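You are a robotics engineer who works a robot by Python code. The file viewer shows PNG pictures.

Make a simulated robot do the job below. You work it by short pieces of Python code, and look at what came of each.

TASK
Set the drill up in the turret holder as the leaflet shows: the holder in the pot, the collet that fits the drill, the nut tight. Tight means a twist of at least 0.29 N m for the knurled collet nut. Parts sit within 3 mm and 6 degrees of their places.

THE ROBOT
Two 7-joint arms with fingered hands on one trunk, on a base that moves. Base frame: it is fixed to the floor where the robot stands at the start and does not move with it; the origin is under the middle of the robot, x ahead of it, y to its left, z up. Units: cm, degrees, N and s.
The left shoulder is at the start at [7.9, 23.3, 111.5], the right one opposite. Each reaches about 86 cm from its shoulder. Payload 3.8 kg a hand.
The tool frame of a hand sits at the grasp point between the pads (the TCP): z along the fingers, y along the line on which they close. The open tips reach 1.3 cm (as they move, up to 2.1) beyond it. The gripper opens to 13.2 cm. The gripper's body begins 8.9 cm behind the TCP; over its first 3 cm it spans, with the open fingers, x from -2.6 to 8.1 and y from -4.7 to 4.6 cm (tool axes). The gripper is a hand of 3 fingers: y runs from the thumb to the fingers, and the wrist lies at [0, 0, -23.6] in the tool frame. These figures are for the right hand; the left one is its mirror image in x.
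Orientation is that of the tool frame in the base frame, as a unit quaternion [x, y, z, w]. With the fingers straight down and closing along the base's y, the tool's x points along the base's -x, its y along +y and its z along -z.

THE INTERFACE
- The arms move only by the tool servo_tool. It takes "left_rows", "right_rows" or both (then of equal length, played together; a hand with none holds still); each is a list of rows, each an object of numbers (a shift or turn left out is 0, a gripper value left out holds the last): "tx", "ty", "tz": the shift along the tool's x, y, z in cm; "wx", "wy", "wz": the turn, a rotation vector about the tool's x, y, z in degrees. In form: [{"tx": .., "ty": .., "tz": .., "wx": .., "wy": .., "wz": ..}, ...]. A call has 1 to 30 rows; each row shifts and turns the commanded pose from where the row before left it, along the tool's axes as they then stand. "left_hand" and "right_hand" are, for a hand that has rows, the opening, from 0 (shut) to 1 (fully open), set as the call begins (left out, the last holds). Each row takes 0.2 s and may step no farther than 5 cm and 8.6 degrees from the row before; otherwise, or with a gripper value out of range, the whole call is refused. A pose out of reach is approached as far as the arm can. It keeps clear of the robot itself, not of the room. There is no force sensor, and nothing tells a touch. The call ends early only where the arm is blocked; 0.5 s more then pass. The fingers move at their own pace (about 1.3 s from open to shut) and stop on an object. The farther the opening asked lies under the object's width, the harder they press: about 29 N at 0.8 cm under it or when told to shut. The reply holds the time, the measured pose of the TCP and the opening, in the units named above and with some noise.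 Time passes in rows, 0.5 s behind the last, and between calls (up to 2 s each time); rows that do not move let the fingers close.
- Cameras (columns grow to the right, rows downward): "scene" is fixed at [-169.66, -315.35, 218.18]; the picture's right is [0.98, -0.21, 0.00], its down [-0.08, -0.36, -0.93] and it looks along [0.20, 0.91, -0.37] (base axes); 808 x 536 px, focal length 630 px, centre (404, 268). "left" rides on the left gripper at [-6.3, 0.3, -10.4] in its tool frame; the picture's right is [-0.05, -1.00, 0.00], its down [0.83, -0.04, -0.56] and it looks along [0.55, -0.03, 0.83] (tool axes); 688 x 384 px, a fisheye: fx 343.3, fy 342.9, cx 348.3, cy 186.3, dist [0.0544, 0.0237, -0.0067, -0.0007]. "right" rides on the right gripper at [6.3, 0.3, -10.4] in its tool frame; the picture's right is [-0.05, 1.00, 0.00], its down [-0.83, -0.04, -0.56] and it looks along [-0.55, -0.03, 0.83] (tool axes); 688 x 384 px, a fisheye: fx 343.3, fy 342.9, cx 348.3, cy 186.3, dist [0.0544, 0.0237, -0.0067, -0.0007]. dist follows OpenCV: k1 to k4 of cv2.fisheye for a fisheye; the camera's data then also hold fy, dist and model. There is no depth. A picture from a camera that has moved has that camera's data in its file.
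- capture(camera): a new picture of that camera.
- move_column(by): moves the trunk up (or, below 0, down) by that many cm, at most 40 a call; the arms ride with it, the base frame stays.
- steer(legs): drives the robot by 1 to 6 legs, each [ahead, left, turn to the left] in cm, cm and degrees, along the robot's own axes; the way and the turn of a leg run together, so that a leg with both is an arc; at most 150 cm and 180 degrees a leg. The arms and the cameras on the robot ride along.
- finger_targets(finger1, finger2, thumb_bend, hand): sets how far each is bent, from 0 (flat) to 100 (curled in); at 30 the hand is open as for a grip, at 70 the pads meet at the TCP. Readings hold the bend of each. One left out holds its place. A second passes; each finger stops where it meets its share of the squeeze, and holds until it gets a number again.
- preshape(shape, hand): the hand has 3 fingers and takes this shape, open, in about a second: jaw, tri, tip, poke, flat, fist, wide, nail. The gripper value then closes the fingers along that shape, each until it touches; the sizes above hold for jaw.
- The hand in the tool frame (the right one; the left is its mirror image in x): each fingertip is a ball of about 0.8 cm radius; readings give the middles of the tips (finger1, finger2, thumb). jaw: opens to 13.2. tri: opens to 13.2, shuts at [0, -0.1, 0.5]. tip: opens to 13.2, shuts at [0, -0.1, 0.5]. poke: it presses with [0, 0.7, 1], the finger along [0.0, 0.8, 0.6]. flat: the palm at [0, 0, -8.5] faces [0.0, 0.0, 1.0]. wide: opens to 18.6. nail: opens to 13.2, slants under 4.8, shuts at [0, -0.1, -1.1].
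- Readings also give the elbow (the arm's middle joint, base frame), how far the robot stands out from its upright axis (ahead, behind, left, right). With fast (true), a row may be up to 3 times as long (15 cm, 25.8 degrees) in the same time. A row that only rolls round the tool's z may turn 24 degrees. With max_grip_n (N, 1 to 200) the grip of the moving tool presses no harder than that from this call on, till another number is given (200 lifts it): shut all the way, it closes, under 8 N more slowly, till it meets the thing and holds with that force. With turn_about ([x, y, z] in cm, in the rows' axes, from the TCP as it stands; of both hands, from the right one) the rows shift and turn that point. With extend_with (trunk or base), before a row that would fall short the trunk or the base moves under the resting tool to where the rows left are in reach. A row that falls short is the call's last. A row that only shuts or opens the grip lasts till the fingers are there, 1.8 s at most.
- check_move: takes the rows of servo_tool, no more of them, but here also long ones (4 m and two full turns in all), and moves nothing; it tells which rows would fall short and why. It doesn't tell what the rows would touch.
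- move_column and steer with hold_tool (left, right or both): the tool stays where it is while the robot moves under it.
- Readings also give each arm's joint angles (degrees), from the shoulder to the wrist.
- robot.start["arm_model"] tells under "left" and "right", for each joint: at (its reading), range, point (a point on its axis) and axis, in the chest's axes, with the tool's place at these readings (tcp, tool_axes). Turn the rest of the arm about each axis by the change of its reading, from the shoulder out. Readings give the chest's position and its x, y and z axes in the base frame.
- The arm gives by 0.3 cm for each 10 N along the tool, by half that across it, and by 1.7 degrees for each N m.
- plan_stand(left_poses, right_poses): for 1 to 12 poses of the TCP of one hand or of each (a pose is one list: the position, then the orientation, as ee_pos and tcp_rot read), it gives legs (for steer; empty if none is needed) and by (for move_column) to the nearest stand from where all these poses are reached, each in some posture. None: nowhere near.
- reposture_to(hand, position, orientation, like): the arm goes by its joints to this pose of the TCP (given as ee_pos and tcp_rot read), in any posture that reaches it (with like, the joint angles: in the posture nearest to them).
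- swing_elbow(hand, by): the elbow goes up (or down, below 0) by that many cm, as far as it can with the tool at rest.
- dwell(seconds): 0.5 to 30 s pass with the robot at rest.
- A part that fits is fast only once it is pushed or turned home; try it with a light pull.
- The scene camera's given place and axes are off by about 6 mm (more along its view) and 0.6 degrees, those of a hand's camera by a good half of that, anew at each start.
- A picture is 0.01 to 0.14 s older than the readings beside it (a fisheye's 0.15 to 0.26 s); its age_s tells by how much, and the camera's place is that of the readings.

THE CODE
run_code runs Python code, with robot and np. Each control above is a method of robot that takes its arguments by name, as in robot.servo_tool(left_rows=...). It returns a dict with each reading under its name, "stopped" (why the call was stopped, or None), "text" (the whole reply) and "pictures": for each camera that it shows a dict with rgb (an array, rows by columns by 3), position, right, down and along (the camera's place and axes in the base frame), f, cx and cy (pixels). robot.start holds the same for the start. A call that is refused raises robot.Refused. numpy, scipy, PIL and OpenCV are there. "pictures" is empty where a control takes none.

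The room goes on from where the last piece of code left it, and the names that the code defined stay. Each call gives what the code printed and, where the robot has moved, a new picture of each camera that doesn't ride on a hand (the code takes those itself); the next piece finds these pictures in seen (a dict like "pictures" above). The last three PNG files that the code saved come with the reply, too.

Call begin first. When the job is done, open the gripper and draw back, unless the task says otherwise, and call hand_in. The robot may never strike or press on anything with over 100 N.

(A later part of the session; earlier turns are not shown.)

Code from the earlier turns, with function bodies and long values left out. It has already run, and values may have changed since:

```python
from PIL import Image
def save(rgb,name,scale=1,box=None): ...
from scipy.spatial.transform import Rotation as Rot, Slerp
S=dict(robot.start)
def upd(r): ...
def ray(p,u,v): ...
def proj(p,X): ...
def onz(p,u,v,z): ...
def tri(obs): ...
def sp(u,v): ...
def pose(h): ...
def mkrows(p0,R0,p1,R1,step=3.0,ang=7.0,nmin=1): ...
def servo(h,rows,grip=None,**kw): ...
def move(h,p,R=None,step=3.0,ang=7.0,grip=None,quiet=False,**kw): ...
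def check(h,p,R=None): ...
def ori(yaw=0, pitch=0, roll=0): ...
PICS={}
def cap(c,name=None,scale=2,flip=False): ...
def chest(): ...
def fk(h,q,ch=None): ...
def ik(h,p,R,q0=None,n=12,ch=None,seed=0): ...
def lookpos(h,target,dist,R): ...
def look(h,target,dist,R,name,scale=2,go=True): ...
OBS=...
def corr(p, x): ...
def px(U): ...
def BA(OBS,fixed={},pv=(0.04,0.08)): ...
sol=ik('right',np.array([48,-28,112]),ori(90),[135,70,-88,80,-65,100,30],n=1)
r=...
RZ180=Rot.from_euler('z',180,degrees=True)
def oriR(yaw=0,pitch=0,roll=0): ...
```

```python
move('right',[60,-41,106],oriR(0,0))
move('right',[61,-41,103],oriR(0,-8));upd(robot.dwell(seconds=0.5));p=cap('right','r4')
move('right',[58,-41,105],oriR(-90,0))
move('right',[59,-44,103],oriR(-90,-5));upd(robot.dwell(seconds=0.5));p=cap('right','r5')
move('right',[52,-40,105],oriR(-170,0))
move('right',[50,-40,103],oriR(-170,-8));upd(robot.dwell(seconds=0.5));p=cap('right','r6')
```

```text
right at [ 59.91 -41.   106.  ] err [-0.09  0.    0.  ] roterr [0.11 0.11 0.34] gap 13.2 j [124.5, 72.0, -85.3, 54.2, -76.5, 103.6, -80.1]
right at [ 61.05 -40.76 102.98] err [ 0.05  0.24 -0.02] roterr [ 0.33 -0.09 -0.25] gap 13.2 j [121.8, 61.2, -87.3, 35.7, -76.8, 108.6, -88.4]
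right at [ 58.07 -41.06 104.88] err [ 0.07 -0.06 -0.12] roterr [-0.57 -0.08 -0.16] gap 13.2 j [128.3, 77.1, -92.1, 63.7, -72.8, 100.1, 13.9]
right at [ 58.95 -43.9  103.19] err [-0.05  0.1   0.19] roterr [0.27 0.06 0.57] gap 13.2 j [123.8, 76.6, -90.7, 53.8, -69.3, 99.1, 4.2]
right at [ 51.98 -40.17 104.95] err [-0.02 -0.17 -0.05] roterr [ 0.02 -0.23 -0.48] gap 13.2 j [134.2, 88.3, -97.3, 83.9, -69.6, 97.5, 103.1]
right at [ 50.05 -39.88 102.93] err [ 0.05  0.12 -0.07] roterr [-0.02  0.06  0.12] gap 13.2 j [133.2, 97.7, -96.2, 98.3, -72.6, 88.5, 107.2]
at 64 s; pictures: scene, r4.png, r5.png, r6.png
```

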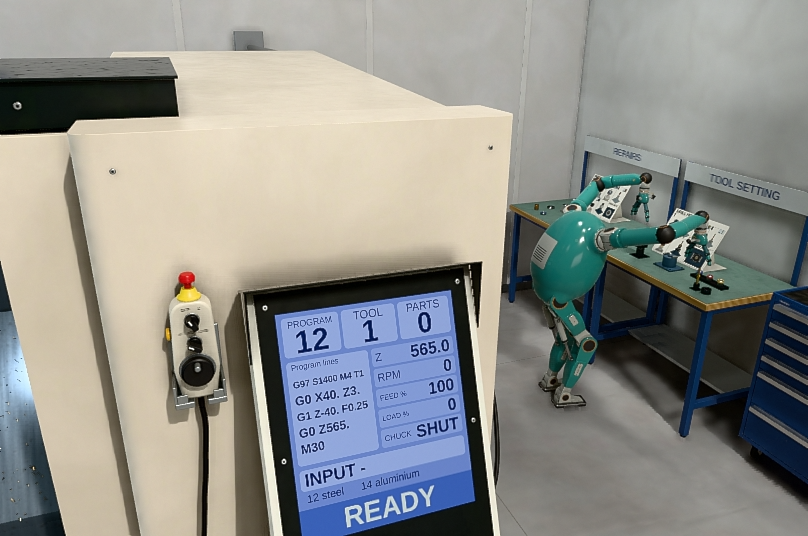

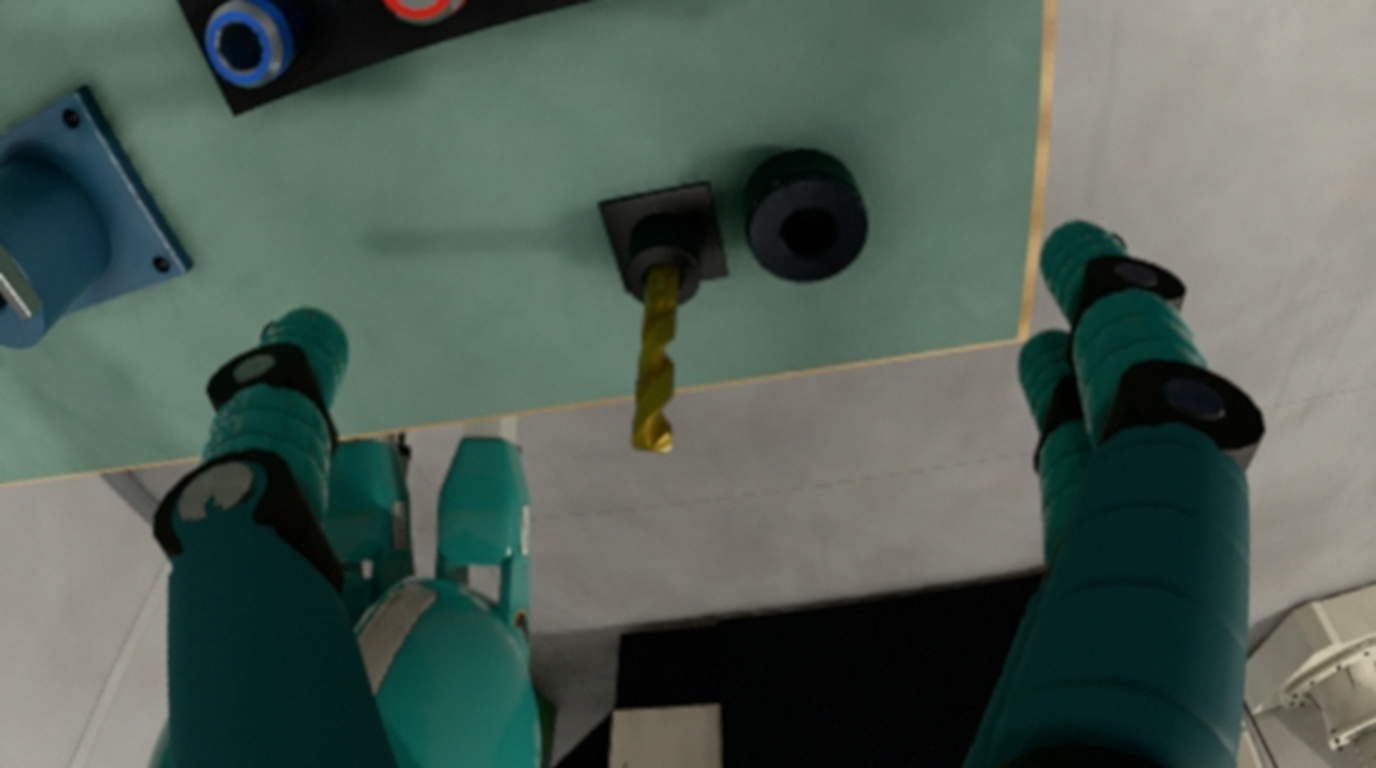

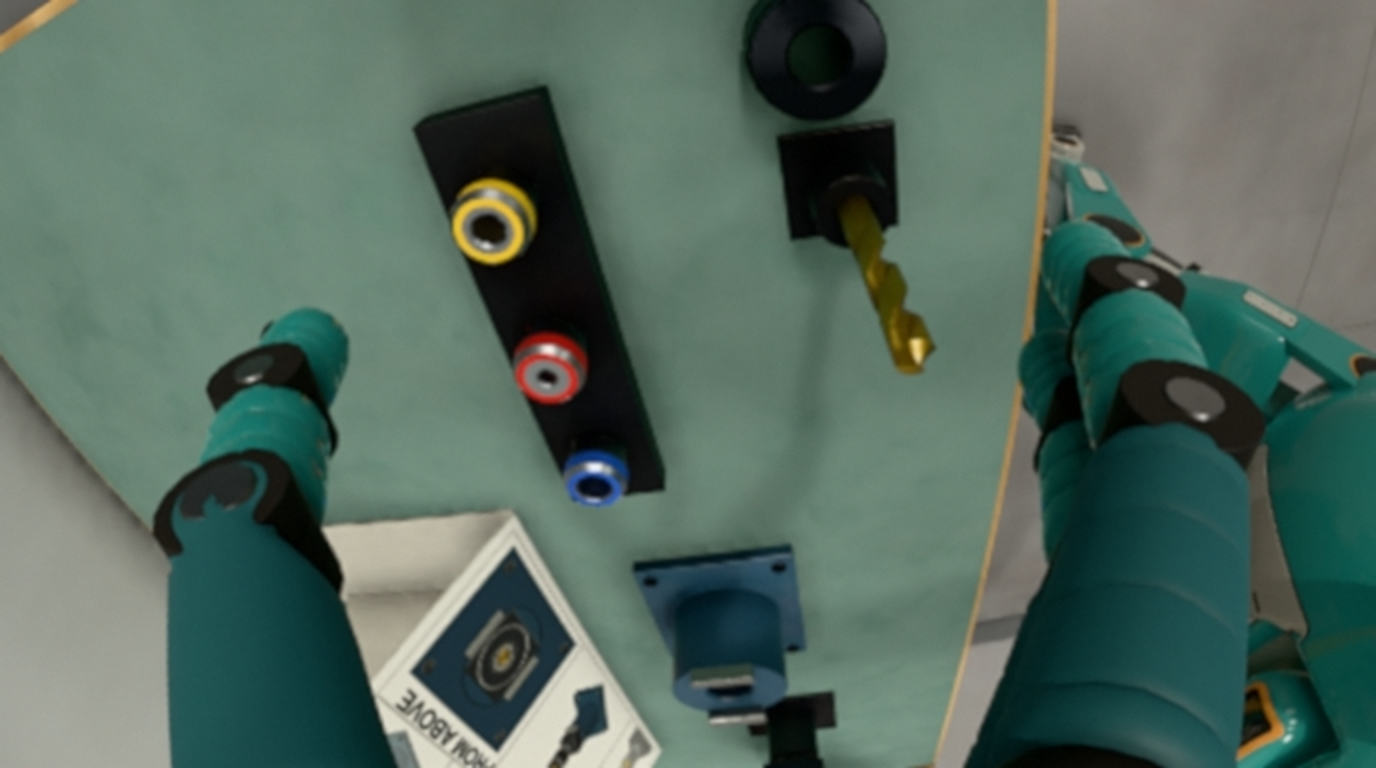

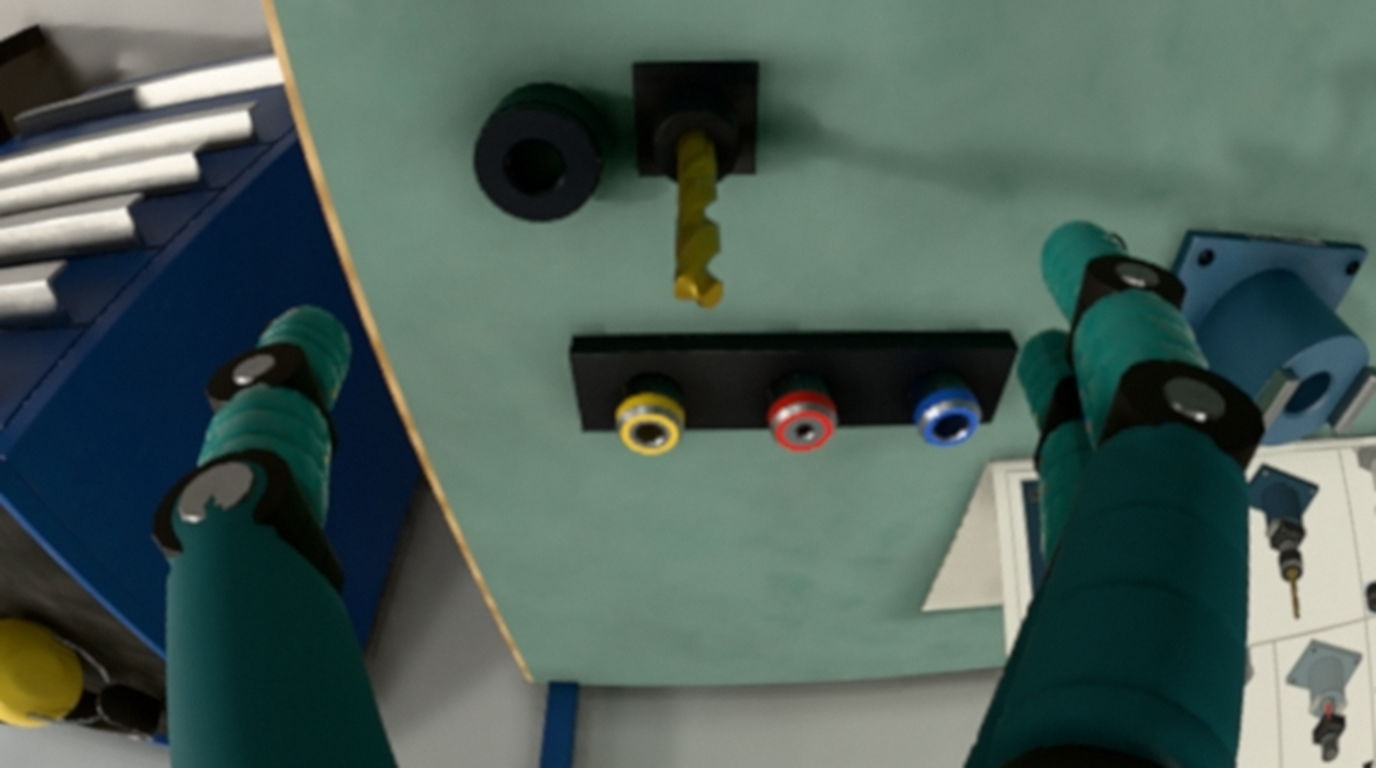

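```python
OBS.update({'r1':dict(B=(469,364),D=(599,340),C=(645,477),H=(548,483),Rr=(317,47),Bl=(370,182),b=(615,578),d=(716,566),c=(733,625),q1=(376,240)),
'r2':dict(Bl=(451,398),Rr=(731,345),Y=(1010,295),B=(162,448),q1=(360,333),q3=(389,501),q2=(1066,200),s1=(866,680),s2=(1003,646)),
'r3':dict(Bl=(297,129),Rr=(448,80),Y=(622,40),N=(771,340),T=(585,390),s1=(568,341),s2=(676,322),s3=(588,447),s4=(695,429),B=(131,212),D=(144,369),C=(19,405),q2=(703,3),q3=(267,218),q1=(262,120)),
'r4':dict(Bl=(239,45),N=(808,231),T=(655,446),B=(71,118),D=(161,264),s1=(599,205),s2=(709,184),s4=(728,275),q3=(234,114)),
'r5':dict(Y=(488,230),Rr=(547,377),Bl=(595,487),N=(818,56),T=(917,350),s2=(778,138),s4=(893,123),s1=(791,239),s3=(898,224),B=(650,581),D=(778,567),C=(792,648),q2=(415,130),q3=(664,490)),
'r6':dict(N=(535,166),T=(694,290),Y=(649,434),Rr=(804,431),Bl=(949,426),s4=(633,64),s3=(759,63),s2=(639,176),s1=(755,173),D=(1205,258),C=(1352,268),q3=(1016,347),q2=(582,431))})
OBS['l4'].update(Bl=(1152,275),Rr=(1283,266));OBS['l8'].update(Bl=(60,44));OBS['l10'].update(Bl=(426,549));OBS['l11'].update(Bl=(1335,171))
OBS['l9'].update(Bl=(885,641),Rr=(893,696),Y=(898,739))
CC,X=BA(OBS)
def cp(name): return corr(PICS[name],CC[name[0]])
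def wid(name,U1,U2,Xp):
    p=cp(name);d=np.linalg.norm(Xp-p['position'])
    return d*np.linalg.norm(ray(p,*px(U1))[1]-ray(p,*px(U2))[1])
print('yellow bore',wid('r2',(1010,267),(1010,323),X['Y']),'outer',wid('r2',(1000,237),(1000,358),X['Y']))
print('red bore',wid('r2',(731,326),(731,364),X['Rr']),'outer',wid('r2',(731,283),(731,408),X['Rr']))
print('blue bore',wid('r2',(451,362),(451,434),X['Bl']))
print('drill',wid('r6',(678,155),(716,155),X['T']-[0,0,7.5]),wid('r6',(675,285),(722,285),X['T']),wid('r4',(645,285),(678,285),X['T']-[0,0,7.5]))
print('nut',wid('r3',(710,340),(832,340),X['N']),'hole',wid('r3',(742,340),(800,340),X['N']))
print('nose',wid('l5',(562,401),(711,401),X['rim']),'in',wid('l5',(574,401),(699,401),X['rim']))
print('pot hole',wid('l4',(609,441),(716,441),X['H']),wid('l4',(602,441),(722,441),X['H']))
```

```text
l4 [-0.03  0.03 -0.01 -0.03  0.   -0.06] {'A': 0.5, 'B': 0.3, 'C': 0.7, 'D': 0.4, 'H': 0.9, 'k1': 0.2, 'k2': 0.5, 'k3': 0.9, 'k4': 0.2, 'm1': 0.7, 'm2': 0.8, 'm3': 0.1, 'm4': 0.8, 'Bl': 0.4, 'Rr': 0.3}
l5 [-0.05 -0.    0.01  0.01 -0.02 -0.  ] {'A': 0.2, 'D': 1.7, 'H': 0.7, 'a': 0.3, 'b': 0.4, 'c': 0.6, 'd': 0.1, 'fa': 0.2, 'fb': 0.3, 'fc': 0.1, 'fd': 0.4, 'rim': 0.5, 'k1': 0.2, 'k2': 0.5, 'k3': 0.2, 'k4': 0.3, 'm1': 0.3, 'm2': 0.3, 'm3': 0.1, 'm4': 0.4}
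l6 [ 0.1   0.    0.01 -0.06  0.08  0.02] {'A': 0.5, 'C': 0.4, 'D': 0.2, 'H': 0.2, 'a': 0.3, 'c': 0.3, 'd': 0.4, 'fa': 0.2, 'fc': 0.1, 'fd': 0.4, 'rim': 0.2}
l7 [-0.02 -0.01 -0.01  0.   -0.03  0.03] {'A': 0.1, 'C': 0.3, 'H': 0.8, 'b': 0.2, 'd': 0.5, 'fb': 0.5, 'fd': 0.3}
l8 [ 0.01  0.01 -0.02  0.   -0.01 -0.01] {'A': 0.3, 'C': 0.7, 'H': 0.8, 'd': 0.4, 'b': 0.2, 'c': 0.2, 'm4': 1.0, 'm3': 0.2, 'm2': 1.0, 'm1': 1.1, 'Bl': 0.8}
l9 [ 0.   -0.02 -0.02  0.04  0.03 -0.04] {'C': 0.2, 'A': 0.3, 'H': 0.1, 'd': 0.4, 'Bl': 0.8, 'Rr': 0.3, 'Y': 0.0}
l10 [-0.    0.01  0.01 -0.02  0.   -0.03] {'C': 0.4, 'A': 0.5, 'D': 0.3, 'H': 0.8, 'b': 1.0, 'Bl': 0.1}
l11 [ 0.06 -0.   -0.    0.01 -0.02  0.06] {'A': 0.1, 'B': 0.1, 'C': 0.2, 'H': 0.6, 'b': 0.8, 'd': 0.8, 'k1': 0.3, 'k2': 1.4, 'k3': 1.0, 'k4': 0.2, 'Bl': 1.4}
l1 [-0.05 -0.01  0.01  0.05 -0.12  0.03] {'A': 0.5, 'H': 0.6, 'k1': 0.8, 'k2': 0.3, 'k3': 0.3, 'k4': 0.1}
l0 [ 0.03  0.    0.02 -0.01  0.06  0.02] {'C': 0.3, 'D': 0.4, 'rim': 0.4, 'd': 0.5}
r1 [ 0.    0.01  0.01 -0.14 -0.01  0.3 ] {'B': 0.2, 'D': 0.1, 'C': 0.8, 'H': 0.9, 'Rr': 0.6, 'Bl': 0.9, 'b': 1.3, 'd': 0.4, 'c': 0.9, 'q1': 0.4}
r2 [ 0.1  -0.03 -0.01  0.02  0.05 -0.  ] {'Bl': 0.1, 'Rr': 0.2, 'Y': 0.4, 'B': 0.3, 'q1': 0.0, 'q3': 0.3, 'q2': 0.6, 's1': 0.1, 's2': 0.4}
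r3 [-0.03  0.01  0.05 -0.01  0.02  0.02] {'Bl': 0.9, 'Rr': 0.7, 'Y': 0.5, 'N': 0.3, 'T': 1.1, 's1': 0.3, 's2': 0.9, 's3': 0.1, 's4': 0.6, 'B': 0.6, 'D': 0.2, 'C': 0.4, 'q2': 0.2, 'q3': 0.5, 'q1': 0.4}
r4 [-0.    0.01 -0.02 -0.01 -0.1  -0.14] {'Bl': 0.5, 'N': 0.5, 'T': 1.5, 'B': 0.8, 'D': 0.4, 's1': 0.2, 's2': 0.0, 's4': 0.4, 'q3': 0.4}
r5 [-0.01  0.03 -0.02  0.02  0.01 -0.01] {'Y': 0.1, 'Rr': 0.9, 'Bl': 0.5, 'N': 0.2, 'T': 1.2, 's2': 0.2, 's4': 0.7, 's1': 0.5, 's3': 0.4, 'B': 0.3, 'D': 0.4, 'C': 0.4, 'q2': 0.7, 'q3': 0.3}
r6 [-0.01 -0.03  0.01  0.04  0.01 -0.02] {'N': 0.5, 'T': 0.8, 'Y': 0.2, 'Rr': 0.3, 'Bl': 0.4, 's4': 0.1, 's3': 0.4, 's2': 0.5, 's1': 0.2, 'D': 0.2, 'C': 0.6, 'q3': 0.7, 'q2': 0.6}
cam l [ 0.4  -0.14 -0.32 -0.44 -0.02  0.18] [0.05 0.06 0.06 0.11 0.09 0.08]
cam r [ 0.21 -0.18  0.43 -0.33 -0.01 -0.08] [0.05 0.06 0.07 0.11 0.08 0.09]
A [61.36  0.37 86.19] [0.03 0.03 0.07]
B [ 63.06 -11.3   86.14] [0.04 0.04 0.07]
Bl [ 64.62 -24.8   89.3 ] [0.04 0.04 0.06]
C [52.68 -0.89 86.2 ] [0.03 0.03 0.07]
D [ 54.35 -12.55  86.2 ] [0.03 0.04 0.06]
H [57.87 -6.13 91.9 ] [0.03 0.03 0.07]
N [ 54.14 -45.23  87.66] [0.05 0.05 0.1 ]
Rr [ 65.67 -32.22  89.45] [0.04 0.04 0.08]
T [ 52.52 -39.32  97.51] [0.04 0.05 0.09]
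Y [ 66.71 -39.66  89.43] [0.05 0.05 0.08]
a [55.54 20.24 85.26] [0.09 0.07 0.23]
b [56.76 11.46 85.25] [0.04 0.06 0.09]
c [46.73 18.99 85.37] [0.05 0.06 0.13]
d [48.   10.18 85.23] [0.04 0.04 0.09]
fa [54.06 18.27 92.97] [0.06 0.05 0.13]
fb [54.83 12.92 92.92] [0.05 0.05 0.09]
fc [48.68 17.49 93.18] [0.05 0.05 0.13]
fd [49.5  12.12 92.92] [0.04 0.05 0.08]
k1 [59.25 -1.99 92.95] [0.03 0.04 0.07]
k2 [59.38 -2.95 92.9 ] [0.04 0.04 0.08]
k3 [55.45 -3.46 92.98] [0.04 0.05 0.08]
k4 [55.32 -2.54 92.97] [0.04 0.04 0.07]
m1 [60.27 -8.82 92.75] [0.04 0.06 0.11]
m2 [60.33 -9.65 93.08] [0.05 0.07 0.12]
m3 [ 56.45 -10.18  93.1 ] [0.03 0.05 0.1 ]
m4 [56.3  -9.47 92.77] [0.04 0.07 0.11]
q1 [ 66.74 -20.52  86.46] [0.06 0.11 0.18]
q2 [ 69.92 -43.12  86.68] [0.07 0.05 0.1 ]
q3 [ 61.36 -21.31  86.54] [0.04 0.08 0.11]
rim [51.75 15.21 96.64] [0.04 0.05 0.08]
s1 [ 54.57 -36.38  85.31] [0.04 0.04 0.08]
s2 [ 55.28 -41.22  85.29] [0.05 0.04 0.09]
s3 [ 49.77 -37.05  85.3 ] [0.05 0.06 0.15]
s4 [ 50.45 -41.89  85.24] [0.05 0.05 0.12]
yellow bore 1.4760080691357809 outer 3.1945996794883236
red bore 0.9507040535041625 outer 3.1221344072299724
blue bore 1.903671862654997
drill 1.3201319424616884 1.2174505539937721 1.3011719260334846
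nut 4.997613922441715 hole 2.379142023784585
nose 3.8733906610046653 in 3.2520038473534223
pot hole 3.135024387336512 3.5146542474445988
at 64 s; pictures: none, as the robot has not moved
```

```python
move('right',[52,-36,108],oriR(-60,0))
HC=np.array([51.76,15.2]);YAW=8.2
move('left',[*HC,105],ori(YAW+90))
def grip(h,g,n=1,**kw):
    r=servo(h,[dict(tx=0)]*n,grip=g,**kw);print(h,g,'gap',S[h+'_finger_gap'],'tips',S[h+'_fingertips'],'bend',S[h+'_bend'],'pos',S[h+'_ee_pos']);return r
for g in [0.1,0.23,0.4,0.62]: grip('left',g)
from PIL import ImageDraw
def marks(p,pts,name,scale=2,box=None,lines=[]):
    im=Image.fromarray(np.asarray(p['rgb']).astype(np.uint8))
    o=np.zeros(2)
    if box: im=im.crop(box);o=np.array(box[:2])
    im=im.resize((int(im.width*scale),int(im.height*scale)),Image.BICUBIC);d=ImageDraw.Draw(im)
    for q in pts:
        u=(proj(p,q)+0.5-o)*scale;d.line([u[0]-5,u[1],u[0]+5,u[1]],fill=(255,0,0));d.line([u[0],u[1]-5,u[0],u[1]+5],fill=(255,0,0))
    for L in lines:
        u=(proj(p,np.array(L))+0.5-o)*scale;d.line([tuple(x) for x in u],fill=(255,0,255))
    im.save(name+'.png')
def circ(c,r,R=None,n=48):
    a=np.linspace(0,2*np.pi,n+1);v=np.c_[r*np.cos(a),r*np.sin(a),0*a]
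    return np.array(c)+(R.apply(v) if R is not None else v)
def tips(h):
    p,R=pose(h);return p+R.apply(np.array(S[h+'_fingertips']))
def ccap(h,name):
    cap(h,name,0);return cp(name)
p=ccap('left','l12');marks(p,list(tips('left'))+[X[k] for k in ['fa','fb','fc','fd','rim']],'l12')
```

```text
right at [ 51.81 -35.81 108.02] err [-0.19  0.19  0.02] roterr [-0.02 -0.26  0.16] gap 13.2 j [133.1, 84.7, -88.9, 84.6, -69.4, 102.8, -0.9]
left at [ 51.73  15.45 105.11] err [-0.03  0.25  0.11] roterr [ 0.23  0.26 -0.09] gap 13.21 j [135.6, 63.1, -90.3, 90.5, -64.2, 93.2, 63.4]
left 0.1 gap 1.07 tips [[-1.15, 0.97, 0.4], [1.22, 0.98, 0.39], [-0.05, -1.21, 0.27]] bend [69.0, 69.0, 67.0] pos [51.7, 15.47, 105.13]
left 0.23 gap 2.96 tips [[-1.23, 2.32, 0.4], [1.27, 2.31, 0.55], [0.04, -2.45, 0.48]] bend [61.0, 61.0, 61.0] pos [51.7, 15.47, 105.12]
left 0.4 gap 5.15 tips [[-1.23, 3.38, 0.5], [1.25, 3.45, 0.51], [0.02, -3.45, 0.36]] bend [54.0, 54.0, 54.0] pos [51.7, 15.47, 105.13]
left 0.62 gap 8.04 tips [[-1.2, 4.93, 0.48], [1.19, 4.91, 0.46], [-0.07, -4.99, 0.4]] bend [45.0, 45.0, 46.0] pos [51.7, 15.47, 105.13]
at 76 s; pictures: scene, l12.png
```

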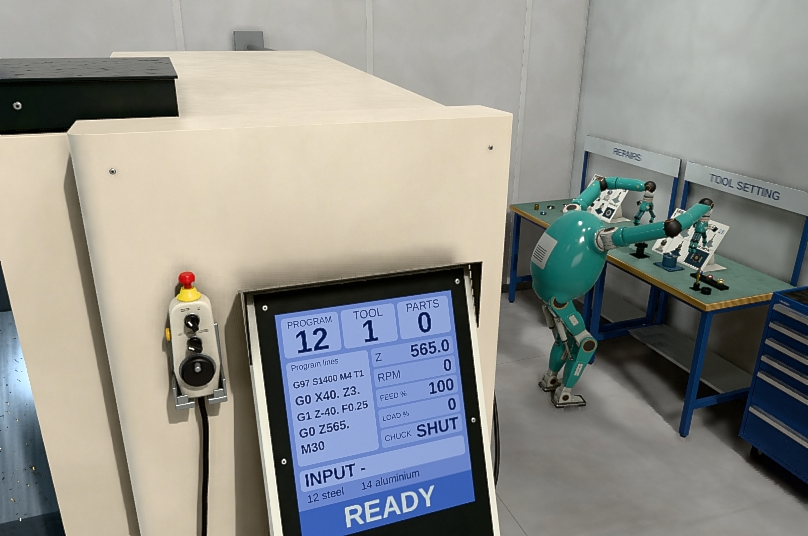

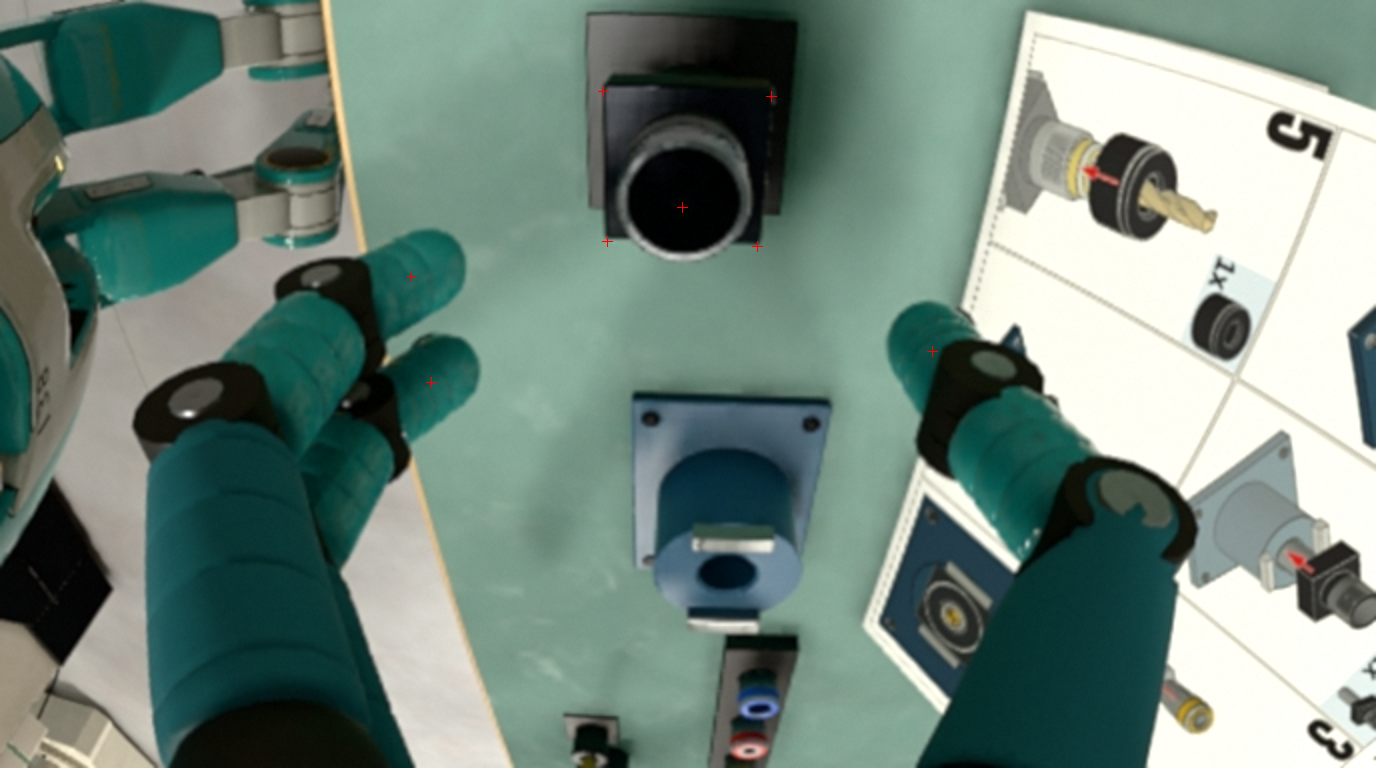

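```python
for i in range(6):
    p=ccap('left','tmp');pp,RR=pose('left')
    M=np.array([PICS['tmp'][k] for k in ['right','down','along']]).T
    print(pp,np.degrees((RR*ori(YAW+90).inv()).as_rotvec()),'cam',RR.inv().apply(PICS['tmp']['position']-pp),np.degrees(Rot.from_matrix(RR.as_matrix().T@M).as_rotvec()),(proj(p,X['rim'])+.25)*2,S['time_s'])
marks(p,list(tips('left'))+[X[k] for k in ['fa','fb','fc','fd','rim','A','C','H','a','b','c','d','Bl']],'l12')
print(S['text'])
```

```text
Traceback (most recent call last):
  File "code18", line 3, in <module>
    p=ccap('left','tmp');pp,RR=pose('left')
  File "code17", line 25, in ccap
    cap(h,name,0);return cp(name)
                         ~~^^^^^^
  File "code16", line 11, in cp
    def cp(name): return corr(PICS[name],CC[name[0]])
                                         ~~^^^^^^^^^
KeyError: 't'
at 76 s; pictures: none, as the robot has not moved
```

```python
for i in range(6):
    upd(robot.dwell(seconds=0.5))
    p=ccap('left','ltmp');pp,RR=pose('left')
    M=np.array([PICS['ltmp'][k] for k in ['right','down','along']]).T
    print(pp,np.degrees((RR*ori(YAW+90).inv()).as_rotvec()),'cam',RR.inv().apply(PICS['ltmp']['position']-pp),np.degrees(Rot.from_matrix(RR.as_matrix().T@M).as_rotvec()),(proj(p,X['rim'])+.25)*2,S['time_s'])
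marks(p,list(tips('left'))+[X[k] for k in ['fa','fb','fc','fd','rim','A','C','H','a','b','c','d','Bl']],'l12')
print(S['text'])
```

```text
[ 51.7   15.47 105.13] [ 0.32  0.02 -0.33] cam [ -6.39   0.29 -10.29] [-25.9   27.22 -90.02] [681.82 206.56] 76.0
[ 51.7   15.47 105.13] [ 0.32  0.02 -0.33] cam [ -6.39   0.29 -10.29] [-25.9   27.22 -90.02] [681.82 206.56] 76.5
[ 51.7   15.47 105.13] [ 0.32  0.02 -0.33] cam [ -6.39   0.29 -10.29] [-25.9   27.22 -90.02] [681.81 206.56] 77.0
[ 51.7   15.47 105.13] [ 0.32  0.02 -0.33] cam [ -6.39   0.29 -10.29] [-25.9   27.22 -90.02] [681.81 206.56] 77.5
[ 51.7   15.47 105.13] [ 0.32  0.02 -0.33] cam [ -6.39   0.29 -10.29] [-25.9   27.22 -90.02] [681.82 206.56] 78.1
[ 51.7   15.47 105.13] [ 0.32  0.02 -0.33] cam [ -6.39   0.29 -10.29] [-25.9   27.22 -90.02] [681.82 206.56] 78.6
taken
at 79 s; pictures: scene, l12.png
```

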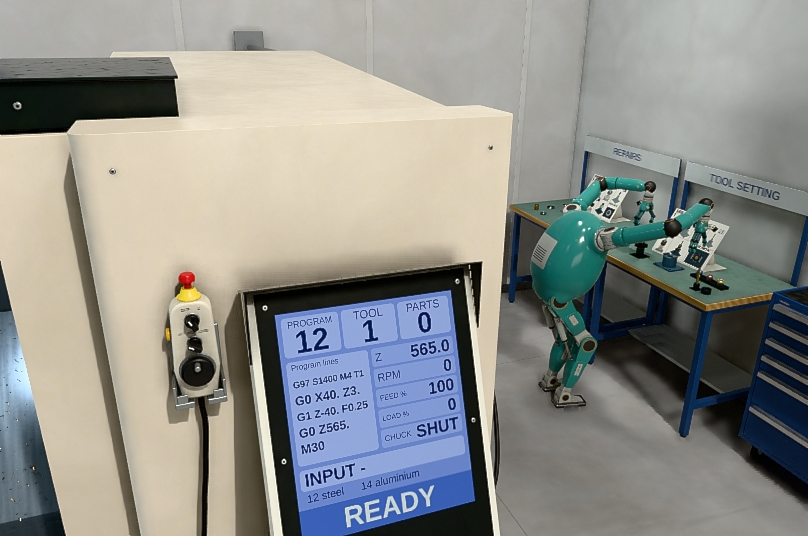

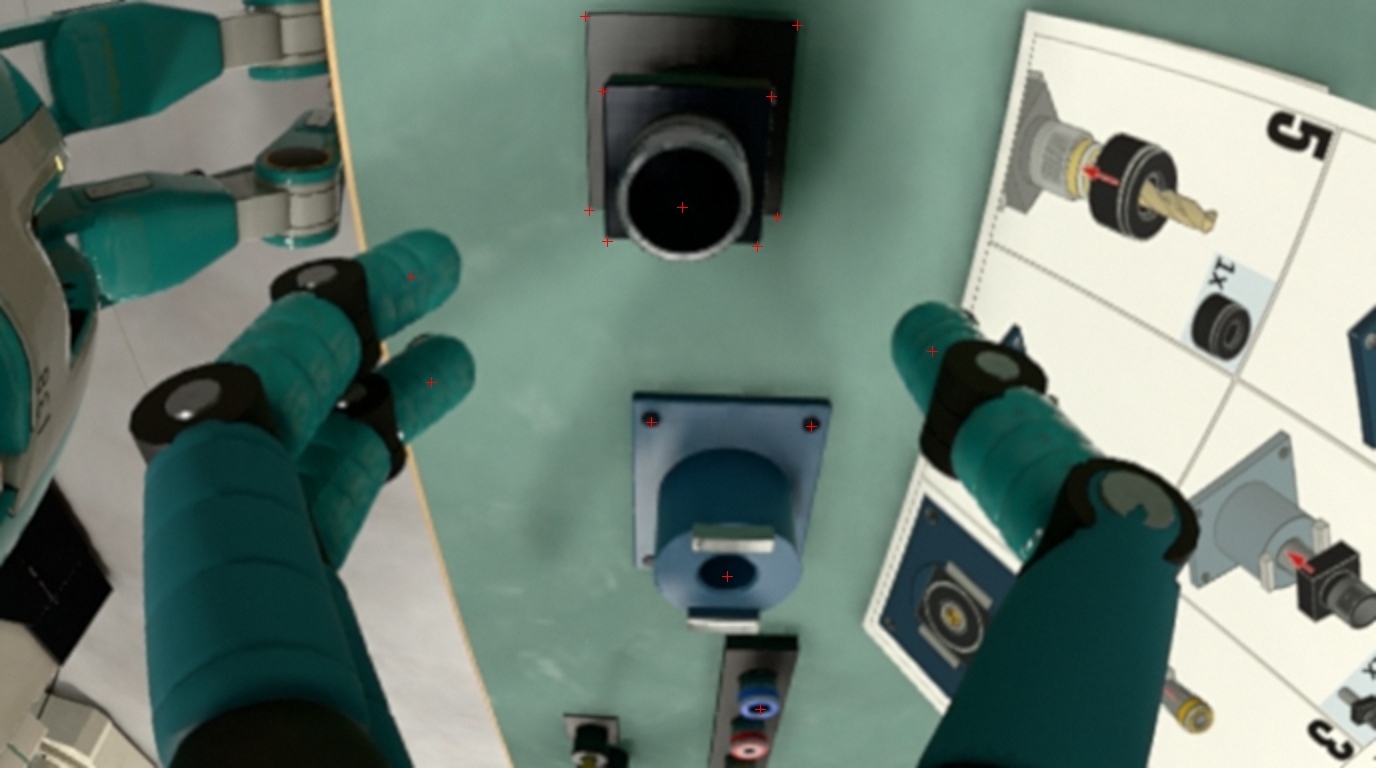

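```python
np.set_printoptions(precision=3,suppress=True)
for n,p in PICS.items():
    if p.get('tcp') is None: continue
    pp,RR=p['tcp'];M=np.array([p[k] for k in ['right','down','along']]).T
    print(n,RR.inv().apply(p['position']-pp),np.degrees(Rot.from_matrix(RR.as_matrix().T@M).as_rotvec()),p['position'],p['age_s'])
a=fk('left',S['left_joint angles']);print(a[0],np.degrees((Rot.from_matrix(a[1])*ori(YAW+90).inv()).as_rotvec()))
r=robot.dwell(seconds=0.5);print(r['text'])
```

```text
l1 [ -6.279   0.256 -10.556] [-25.845  27.25  -90.125] [ 49.15   0.26 123.16] 0.247
l2 [ -6.308   0.319 -10.374] [-25.897  27.345 -89.978] [ 57.04  10.39 117.62] 0.234
l3 [ -6.221   0.441 -10.309] [-25.991  27.441 -90.076] [ 57.15  -5.78 117.29] 0.221
l4 [ -6.301   0.323 -10.42 ] [-26.09   27.33  -89.977] [ 59.22  -6.08 111.7 ] 0.237
l5 [ -6.158   0.308 -10.4  ] [-25.79   27.225 -89.998] [ 51.85  14.38 114.19] 0.242
l6 [ -6.412   0.451 -10.403] [-26.05   27.223 -89.941] [ 44.94  20.57 110.45] 0.247
l7 [ -6.154   0.227 -10.274] [-25.79   27.223 -89.948] [ 56.81 -11.75 110.41] 0.232
l8 [ -6.403   0.295 -10.402] [-25.803  27.258 -90.068] [ 49.57  -3.36 113.46] 0.224
l9 [ -6.144   0.401 -10.3  ] [-25.992  27.267 -90.118] [ 56.75  13.29 113.47] 0.226
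l10 [ -6.295   0.298 -10.39 ] [-25.917  27.192 -89.876] [ 47.48  -0.35 112.29] 0.215
l11 [ -6.22    0.476 -10.343] [-25.856  27.368 -90.131] [ 68.14   3.37 112.36] 0.243
r1 [  6.304   0.602 -10.477] [-25.895 -27.316  90.139] [ 47.56 -34.24 122.5 ] 0.214
r2 [  6.157   0.271 -10.515] [-25.85  -27.291  90.041] [ 64.79 -31.58 107.04] 0.223
r3 [  6.25    0.222 -10.595] [-25.751 -27.289  89.926] [ 52.72 -42.66 116.21] 0.229
r4 [  6.252   0.403 -10.377] [-25.974 -27.313  89.97 ] [ 68.57 -41.28 112.41] 0.235
r5 [  6.401   0.461 -10.37 ] [-25.874 -27.463  90.025] [ 58.56 -51.28 112.9 ] 0.243
r6 [  6.397   0.478 -10.665] [-25.909 -27.36   90.044] [ 42.32 -40.83 112.63] 0.218
l12 [ -6.388   0.293 -10.294] [-25.896  27.215 -90.017] [ 50.54  21.7  115.46] 0.22
tmp [ -6.388   0.293 -10.294] [-25.896  27.215 -90.017] [ 50.54  21.7  115.46] 0.22
ltmp [ -6.388   0.293 -10.294] [-25.896  27.215 -90.017] [ 50.54  21.7  115.46] 0.219
[ 51.8    15.599 105.134] [ 0.293  0.11  -0.283]
time_s: 79.1
left_ee_pos: [51.7, 15.47, 105.13]
left_tcp_rot: [0.754, -0.657, -0.002, -0.002]
left_finger_gap: 8.04
left_shape: jaw
left_bend: [45.0, 45.0, 46.0]
left_fingertips: [[-1.2, 4.93, 0.48], [1.19, 4.91, 0.46], [-0.07, -4.99, 0.4]]
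left_joint angles: [135.6, 63.1, -90.3, 90.5, -64.3, 93.2, 63.1]
left_elbow: [32.56, 38.03, 126.06]
right_ee_pos: [51.82, -35.81, 108.05]
right_tcp_rot: [0.866, -0.499, 0.003, -0.001]
right_finger_gap: 13.2
right_shape: jaw
right_bend: [30.0, 30.0, 30.0]
right_fingertips: [[1.16, 7.39, 0.48], [-1.26, 7.43, 0.46], [0.03, -7.53, 0.36]]
right_joint angles: [132.7, 84.7, -89.1, 84.7, -69.4, 102.4, -0.7]
right_elbow: [25.32, -47.74, 123.97]
trunk travel left (down, up): [-40.0, 8.2]
robot x, y, heading: [0.14, 0.14, 0.3]
stands out: [59.8, 28.0, 45.6, 54.8]
chest position: [3.28, 0.08, 110.14]
chest axes: [[0.9158, 0.0, -0.4015], [0.0, 1.0, 0.0], [0.4015, 0.0, 0.9158]]
at 79 s; pictures: scene
```

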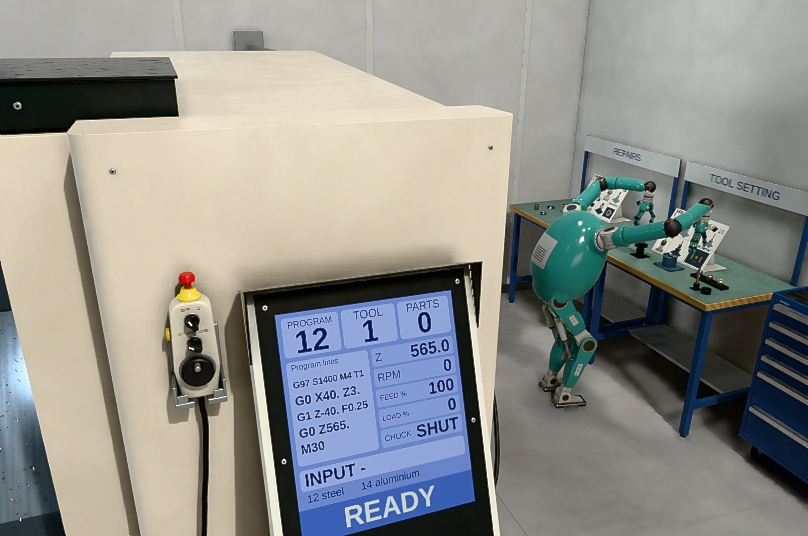

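```python
np.set_printoptions(precision=2,suppress=True)
CMD={h:pose(h) for h in ['left','right']};NEST={'left':1,'right':1}
def fuse(h,gmin=0.12):
    p,R=pose(h);pc,Rc=CMD[h];NEST[h]+=1;g=max(gmin,1/NEST[h])
    CMD[h]=(pc+g*(p-pc),Rot.from_rotvec(g*(R*Rc.inv()).as_rotvec())*Rc)
def resync(h): CMD[h]=pose(h);NEST[h]=1
def go(h,p=None,R=None,step=3.0,ang=7.0,grip=None,free=True,quiet=False,nmin=1,**kw):
    p0,R0=CMD[h]
    if R is None:R=R0
    if p is None:p=p0
    p=np.array(p,float)
    r=servo(h,mkrows(p0,R0,p,R,step,ang,nmin),grip,**kw)
    CMD[h]=(p,R);p1,R1=pose(h);e=p1-p;er=np.degrees((R1*R.inv()).as_rotvec())
    if not quiet: print(h,'at',p1,'err',e,'rot',er,'gap',S[h+'_finger_gap'])
    extra=[l for l in r['text'].split('\n') if l.split(':')[0] not in r]
    if extra: print('TEXT',extra)
    if free:
        if np.linalg.norm(e)>0.7 or np.linalg.norm(er)>2: print('!!! big error; resync',S[h+'_joint angles']);resync(h);raise RuntimeError('off')
        fuse(h)
    return r
RH=ori(YAW+90)
for z in [102,100,98,96,94,92.55]: go('left',[*HC,z],RH,step=1.5)
p=ccap('left','l13');marks(p,list(tips('left'))+[X[k] for k in ['fa','fb','fc','fd','rim','A','C','H','a','b','c','d','Bl']],'l13')
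```

```text
left at [ 51.83  15.3  101.78] err [ 0.07  0.1  -0.22] rot [-0.   -0.   -0.01] gap 8.04
left at [ 51.8   15.05 100.05] err [ 0.04 -0.15  0.05] rot [-0.   -0.   -0.09] gap 8.04
left at [51.82 15.17 97.96] err [ 0.06 -0.03 -0.04] rot [-0.   -0.   -0.09] gap 8.04
left at [51.69 15.05 95.98] err [-0.07 -0.15 -0.02] rot [-0.   -0.   -0.09] gap 8.04
left at [51.66 15.2  93.9 ] err [-0.1  0.  -0.1] rot [-0.   -0.   -0.09] gap 8.04
left at [51.63 14.98 92.45] err [-0.13 -0.22 -0.1 ] rot [-0.   -0.   -0.09] gap 8.04
at 84 s; pictures: scene, l13.png
```

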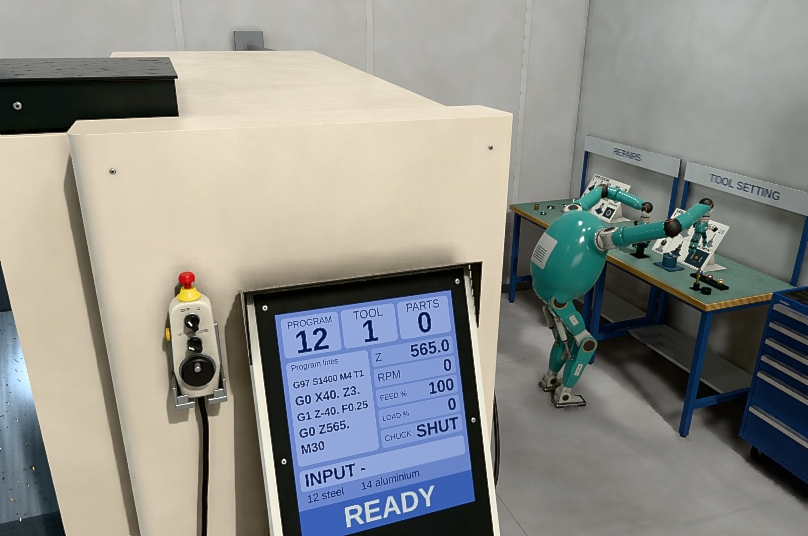

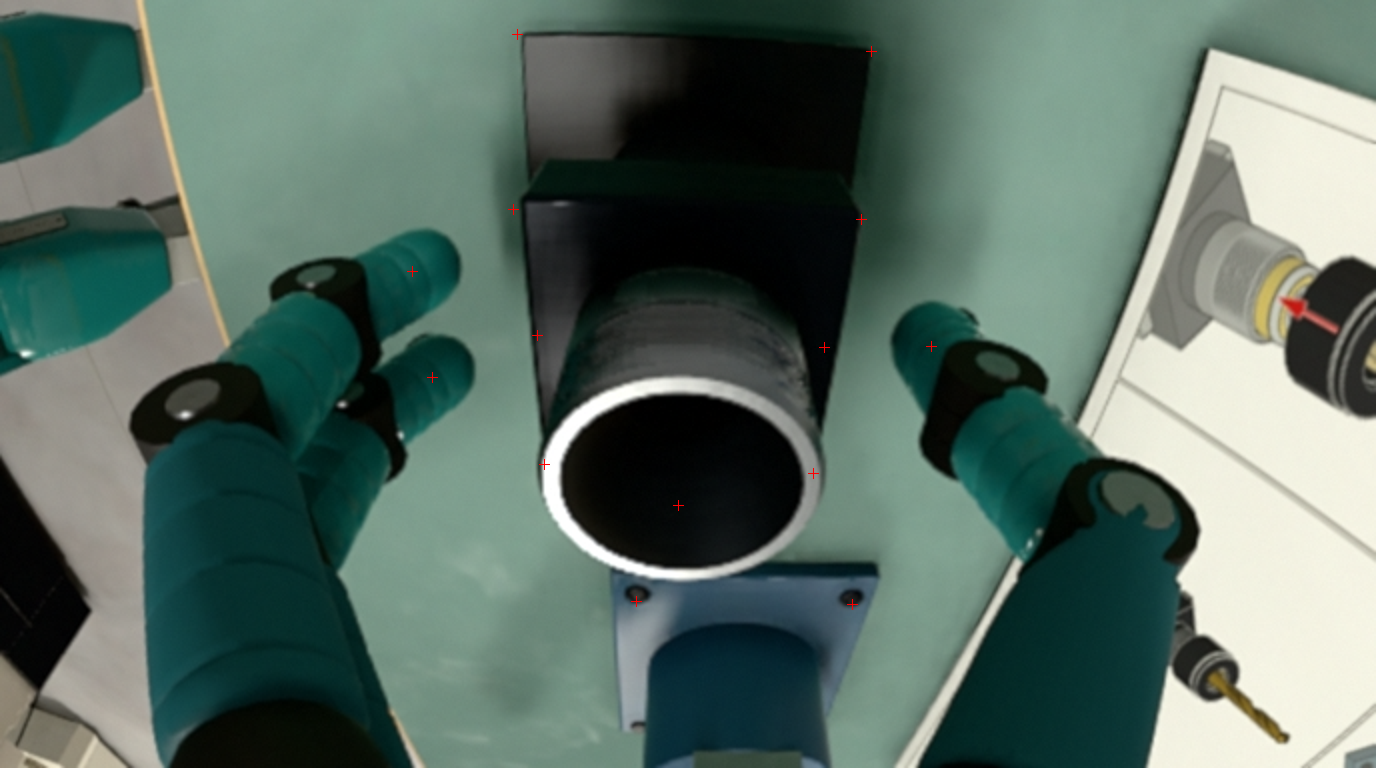

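```python
OBS['l12']=dict(C=(650,418),A=(811,424),H=(727,572),rim=(684,199),fc=(607,85),fd=(606,237),fb=(761,241),c=(587,13),a=(797,21),d=(589,208),b=(780,214),Bl=(760,707),Rr=(749,748))
OBS['l13']=dict(C=(637,595),A=(851,597),fc=(523,199),fa=(860,210),c=(523,34),a=(871,48))
CC,X=BA(OBS,pv=(0.07,0.03))
```

```text
l4 [-0.04  0.01 -0.   -0.    0.   -0.01] {'A': 0.6, 'B': 0.4, 'C': 0.6, 'D': 0.5, 'H': 0.9, 'k1': 0.2, 'k2': 0.5, 'k3': 0.9, 'k4': 0.2, 'm1': 0.6, 'm2': 0.8, 'm3': 0.1, 'm4': 0.9, 'Bl': 0.4, 'Rr': 0.5}
l5 [-0.07 -0.    0.04  0.    0.    0.  ] {'A': 0.2, 'D': 1.6, 'H': 0.9, 'a': 0.2, 'b': 0.4, 'c': 0.8, 'd': 0.1, 'fa': 0.1, 'fb': 0.1, 'fc': 0.4, 'fd': 0.9, 'rim': 0.5, 'k1': 0.1, 'k2': 0.6, 'k3': 0.2, 'k4': 0.3, 'm1': 0.3, 'm2': 0.3, 'm3': 0.1, 'm4': 0.5}
l6 [ 0.14  0.06  0.01 -0.01  0.01  0.  ] {'A': 0.5, 'C': 0.4, 'D': 0.2, 'H': 0.3, 'a': 0.5, 'c': 0.3, 'd': 0.7, 'fa': 0.2, 'fc': 0.4, 'fd': 0.6, 'rim': 0.2}
l7 [-0.01 -0.03 -0.02 -0.   -0.    0.01] {'A': 0.2, 'C': 0.4, 'H': 0.7, 'b': 0.3, 'd': 0.4, 'fb': 0.9, 'fd': 0.2}
l8 [ 0.04 -0.01 -0.01  0.   -0.   -0.  ] {'A': 0.2, 'C': 0.8, 'H': 0.8, 'd': 0.5, 'b': 0.3, 'c': 0.5, 'm4': 1.1, 'm3': 0.1, 'm2': 0.9, 'm1': 1.0, 'Bl': 0.9}
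l9 [ 0.02 -0.08 -0.03  0.01  0.   -0.  ] {'C': 0.2, 'A': 0.3, 'H': 0.1, 'd': 0.3, 'Bl': 0.8, 'Rr': 0.2, 'Y': 0.3}
l10 [ 0.02  0.    0.02  0.    0.   -0.  ] {'C': 0.2, 'A': 0.5, 'D': 0.3, 'H': 0.7, 'b': 0.8, 'Bl': 0.1}
l11 [ 0.06 -0.03  0.    0.   -0.01  0.01] {'A': 0.0, 'B': 0.1, 'C': 0.1, 'H': 0.5, 'b': 0.8, 'd': 1.0, 'k1': 0.2, 'k2': 1.2, 'k3': 0.8, 'k4': 0.4, 'Bl': 1.7}
l1 [-0.17 -0.06  0.03  0.01 -0.01  0.  ] {'A': 0.4, 'H': 0.5, 'k1': 0.7, 'k2': 0.3, 'k3': 0.5, 'k4': 0.2}
l0 [ 0.1  -0.01  0.05 -0.    0.    0.  ] {'C': 0.2, 'D': 0.3, 'rim': 0.2, 'd': 0.5}
r1 [ 0.    0.04  0.02 -0.02 -0.01  0.02] {'B': 0.2, 'D': 0.3, 'C': 1.1, 'H': 1.1, 'Rr': 1.5, 'Bl': 1.0, 'b': 1.7, 'd': 0.3, 'c': 1.4, 'q1': 0.7}
r2 [ 0.13 -0.07 -0.    0.    0.01  0.  ] {'Bl': 0.1, 'Rr': 0.2, 'Y': 0.3, 'B': 0.2, 'q1': 0.0, 'q3': 0.4, 'q2': 0.8, 's1': 0.1, 's2': 0.4}
r3 [-0.01  0.    0.09  0.    0.01  0.01] {'Bl': 1.0, 'Rr': 0.6, 'Y': 0.3, 'N': 0.1, 'T': 1.3, 's1': 0.3, 's2': 0.8, 's3': 0.1, 's4': 0.4, 'B': 0.4, 'D': 0.2, 'C': 0.3, 'q2': 0.3, 'q3': 0.4, 'q1': 0.5}
r4 [-0.04  0.04 -0.08 -0.   -0.01 -0.02] {'Bl': 0.6, 'N': 0.3, 'T': 2.2, 'B': 0.9, 'D': 0.6, 's1': 0.3, 's2': 0.2, 's4': 0.4, 'q3': 0.4}
r5 [-0.01  0.02 -0.04  0.01  0.   -0.  ] {'Y': 0.1, 'Rr': 0.7, 'Bl': 0.6, 'N': 0.2, 'T': 1.1, 's2': 0.2, 's4': 0.6, 's1': 0.5, 's3': 0.4, 'B': 0.4, 'D': 0.5, 'C': 0.7, 'q2': 0.6, 'q3': 0.5}
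r6 [-0.01 -0.06  0.03  0.    0.   -0.01] {'N': 0.4, 'T': 0.6, 'Y': 0.1, 'Rr': 0.3, 'Bl': 0.4, 's4': 0.1, 's3': 0.4, 's2': 0.5, 's1': 0.2, 'D': 0.2, 'C': 0.8, 'q3': 0.7, 'q2': 0.6}
l12 [-0.04  0.11 -0.02 -0.01  0.   -0.01] {'C': 0.6, 'A': 0.4, 'H': 0.6, 'rim': 0.6, 'fc': 0.9, 'fd': 0.8, 'fb': 0.9, 'c': 0.1, 'a': 0.4, 'd': 0.7, 'b': 0.8, 'Bl': 0.1, 'Rr': 1.3}
l13 [-0.04  0.11 -0.23 -0.01 -0.   -0.  ] {'C': 0.2, 'A': 0.6, 'fc': 0.0, 'fa': 0.1, 'c': 0.6, 'a': 0.3}
cam l [ 0.36 -0.13 -0.33 -0.46  0.05  0.09] [0.04 0.05 0.07 0.07 0.07 0.08]
cam r [ 0.2  -0.18  0.4  -0.33 -0.01 -0.05] [0.06 0.08 0.09 0.11 0.08 0.08]
A [61.36  0.4  86.15] [0.04 0.04 0.08]
B [ 63.1  -11.28  86.12] [0.04 0.05 0.08]
Bl [ 64.66 -24.8   89.28] [0.04 0.05 0.07]
C [52.67 -0.88 86.18] [0.03 0.04 0.08]
D [ 54.37 -12.55  86.19] [0.04 0.04 0.08]
H [57.89 -6.12 91.86] [0.03 0.04 0.08]
N [ 54.14 -45.24  87.67] [0.06 0.05 0.1 ]
Rr [ 65.7  -32.23  89.43] [0.05 0.05 0.09]
T [ 52.52 -39.33  97.5 ] [0.05 0.06 0.1 ]
Y [ 66.74 -39.68  89.42] [0.06 0.05 0.09]
a [55.53 20.3  85.13] [0.07 0.06 0.2 ]
b [56.75 11.48 85.24] [0.04 0.05 0.09]
c [46.71 19.   85.32] [0.05 0.06 0.12]
d [47.96 10.18 85.19] [0.04 0.05 0.1 ]
fa [54.04 18.31 92.89] [0.05 0.06 0.11]
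fb [54.83 12.96 92.9 ] [0.05 0.06 0.09]
fc [48.67 17.52 93.04] [0.04 0.06 0.11]
fd [49.45 12.15 92.91] [0.05 0.05 0.09]
k1 [59.26 -1.97 92.93] [0.04 0.04 0.08]
k2 [59.39 -2.92 92.89] [0.04 0.05 0.09]
k3 [55.46 -3.44 92.97] [0.04 0.05 0.09]
k4 [55.33 -2.52 92.96] [0.04 0.04 0.08]
m1 [60.29 -8.8  92.74] [0.04 0.07 0.12]
m2 [60.35 -9.63 93.07] [0.05 0.07 0.13]
m3 [ 56.46 -10.17  93.1 ] [0.04 0.05 0.1 ]
m4 [56.31 -9.45 92.76] [0.04 0.08 0.12]
q1 [ 66.79 -20.49  86.42] [0.06 0.13 0.22]
q2 [ 69.94 -43.15  86.66] [0.08 0.06 0.1 ]
q3 [ 61.39 -21.29  86.51] [0.05 0.08 0.12]
rim [51.73 15.25 96.56] [0.04 0.05 0.09]
s1 [ 54.58 -36.39  85.29] [0.05 0.05 0.1 ]
s2 [ 55.28 -41.24  85.29] [0.06 0.05 0.1 ]
s3 [ 49.77 -37.06  85.29] [0.06 0.06 0.15]
s4 [ 50.45 -41.9   85.25] [0.06 0.05 0.12]
at 84 s; pictures: none, as the robot has not moved
```

```python
HC=np.array([51.74,15.24])
go('left',[*HC,92.5],RH)
grip('left',0.45)
grip('left',0.0,n=4)
p=ccap('left','l14');marks(p,list(tips('left')),'l14')
go('left',[*HC,94.5],RH,step=0.5,free=False)
print(S['left_fingertips'])
p=ccap('left','l15');marks(p,list(tips('left')),'l15')
```

```text
left at [51.74 15.24 92.5 ] err [0. 0. 0.] rot [-0.   -0.   -0.09] gap 8.04
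left 0.45 gap 5.93 tips [[-1.19, 3.68, 0.54], [1.13, 3.71, 0.47], [0.0, -3.93, 0.41]] bend [52.0, 52.0, 52.0] pos [51.73, 15.24, 92.51]
left 0.0 gap 5.02 tips [[-1.17, 3.17, 0.54], [1.19, 3.23, 0.53], [-0.06, -3.45, 0.4]] bend [55.0, 55.0, 54.0] pos [51.72, 15.27, 92.48]
left at [51.63 15.43 94.44] err [-0.11  0.19 -0.06] rot [-0.   -0.   -0.09] gap 5.0
[[-1.17, 3.17, 0.54], [1.19, 3.23, 0.53], [-0.06, -3.45, 0.4]]
at 90 s; pictures: scene, l14.png, l15.png
```

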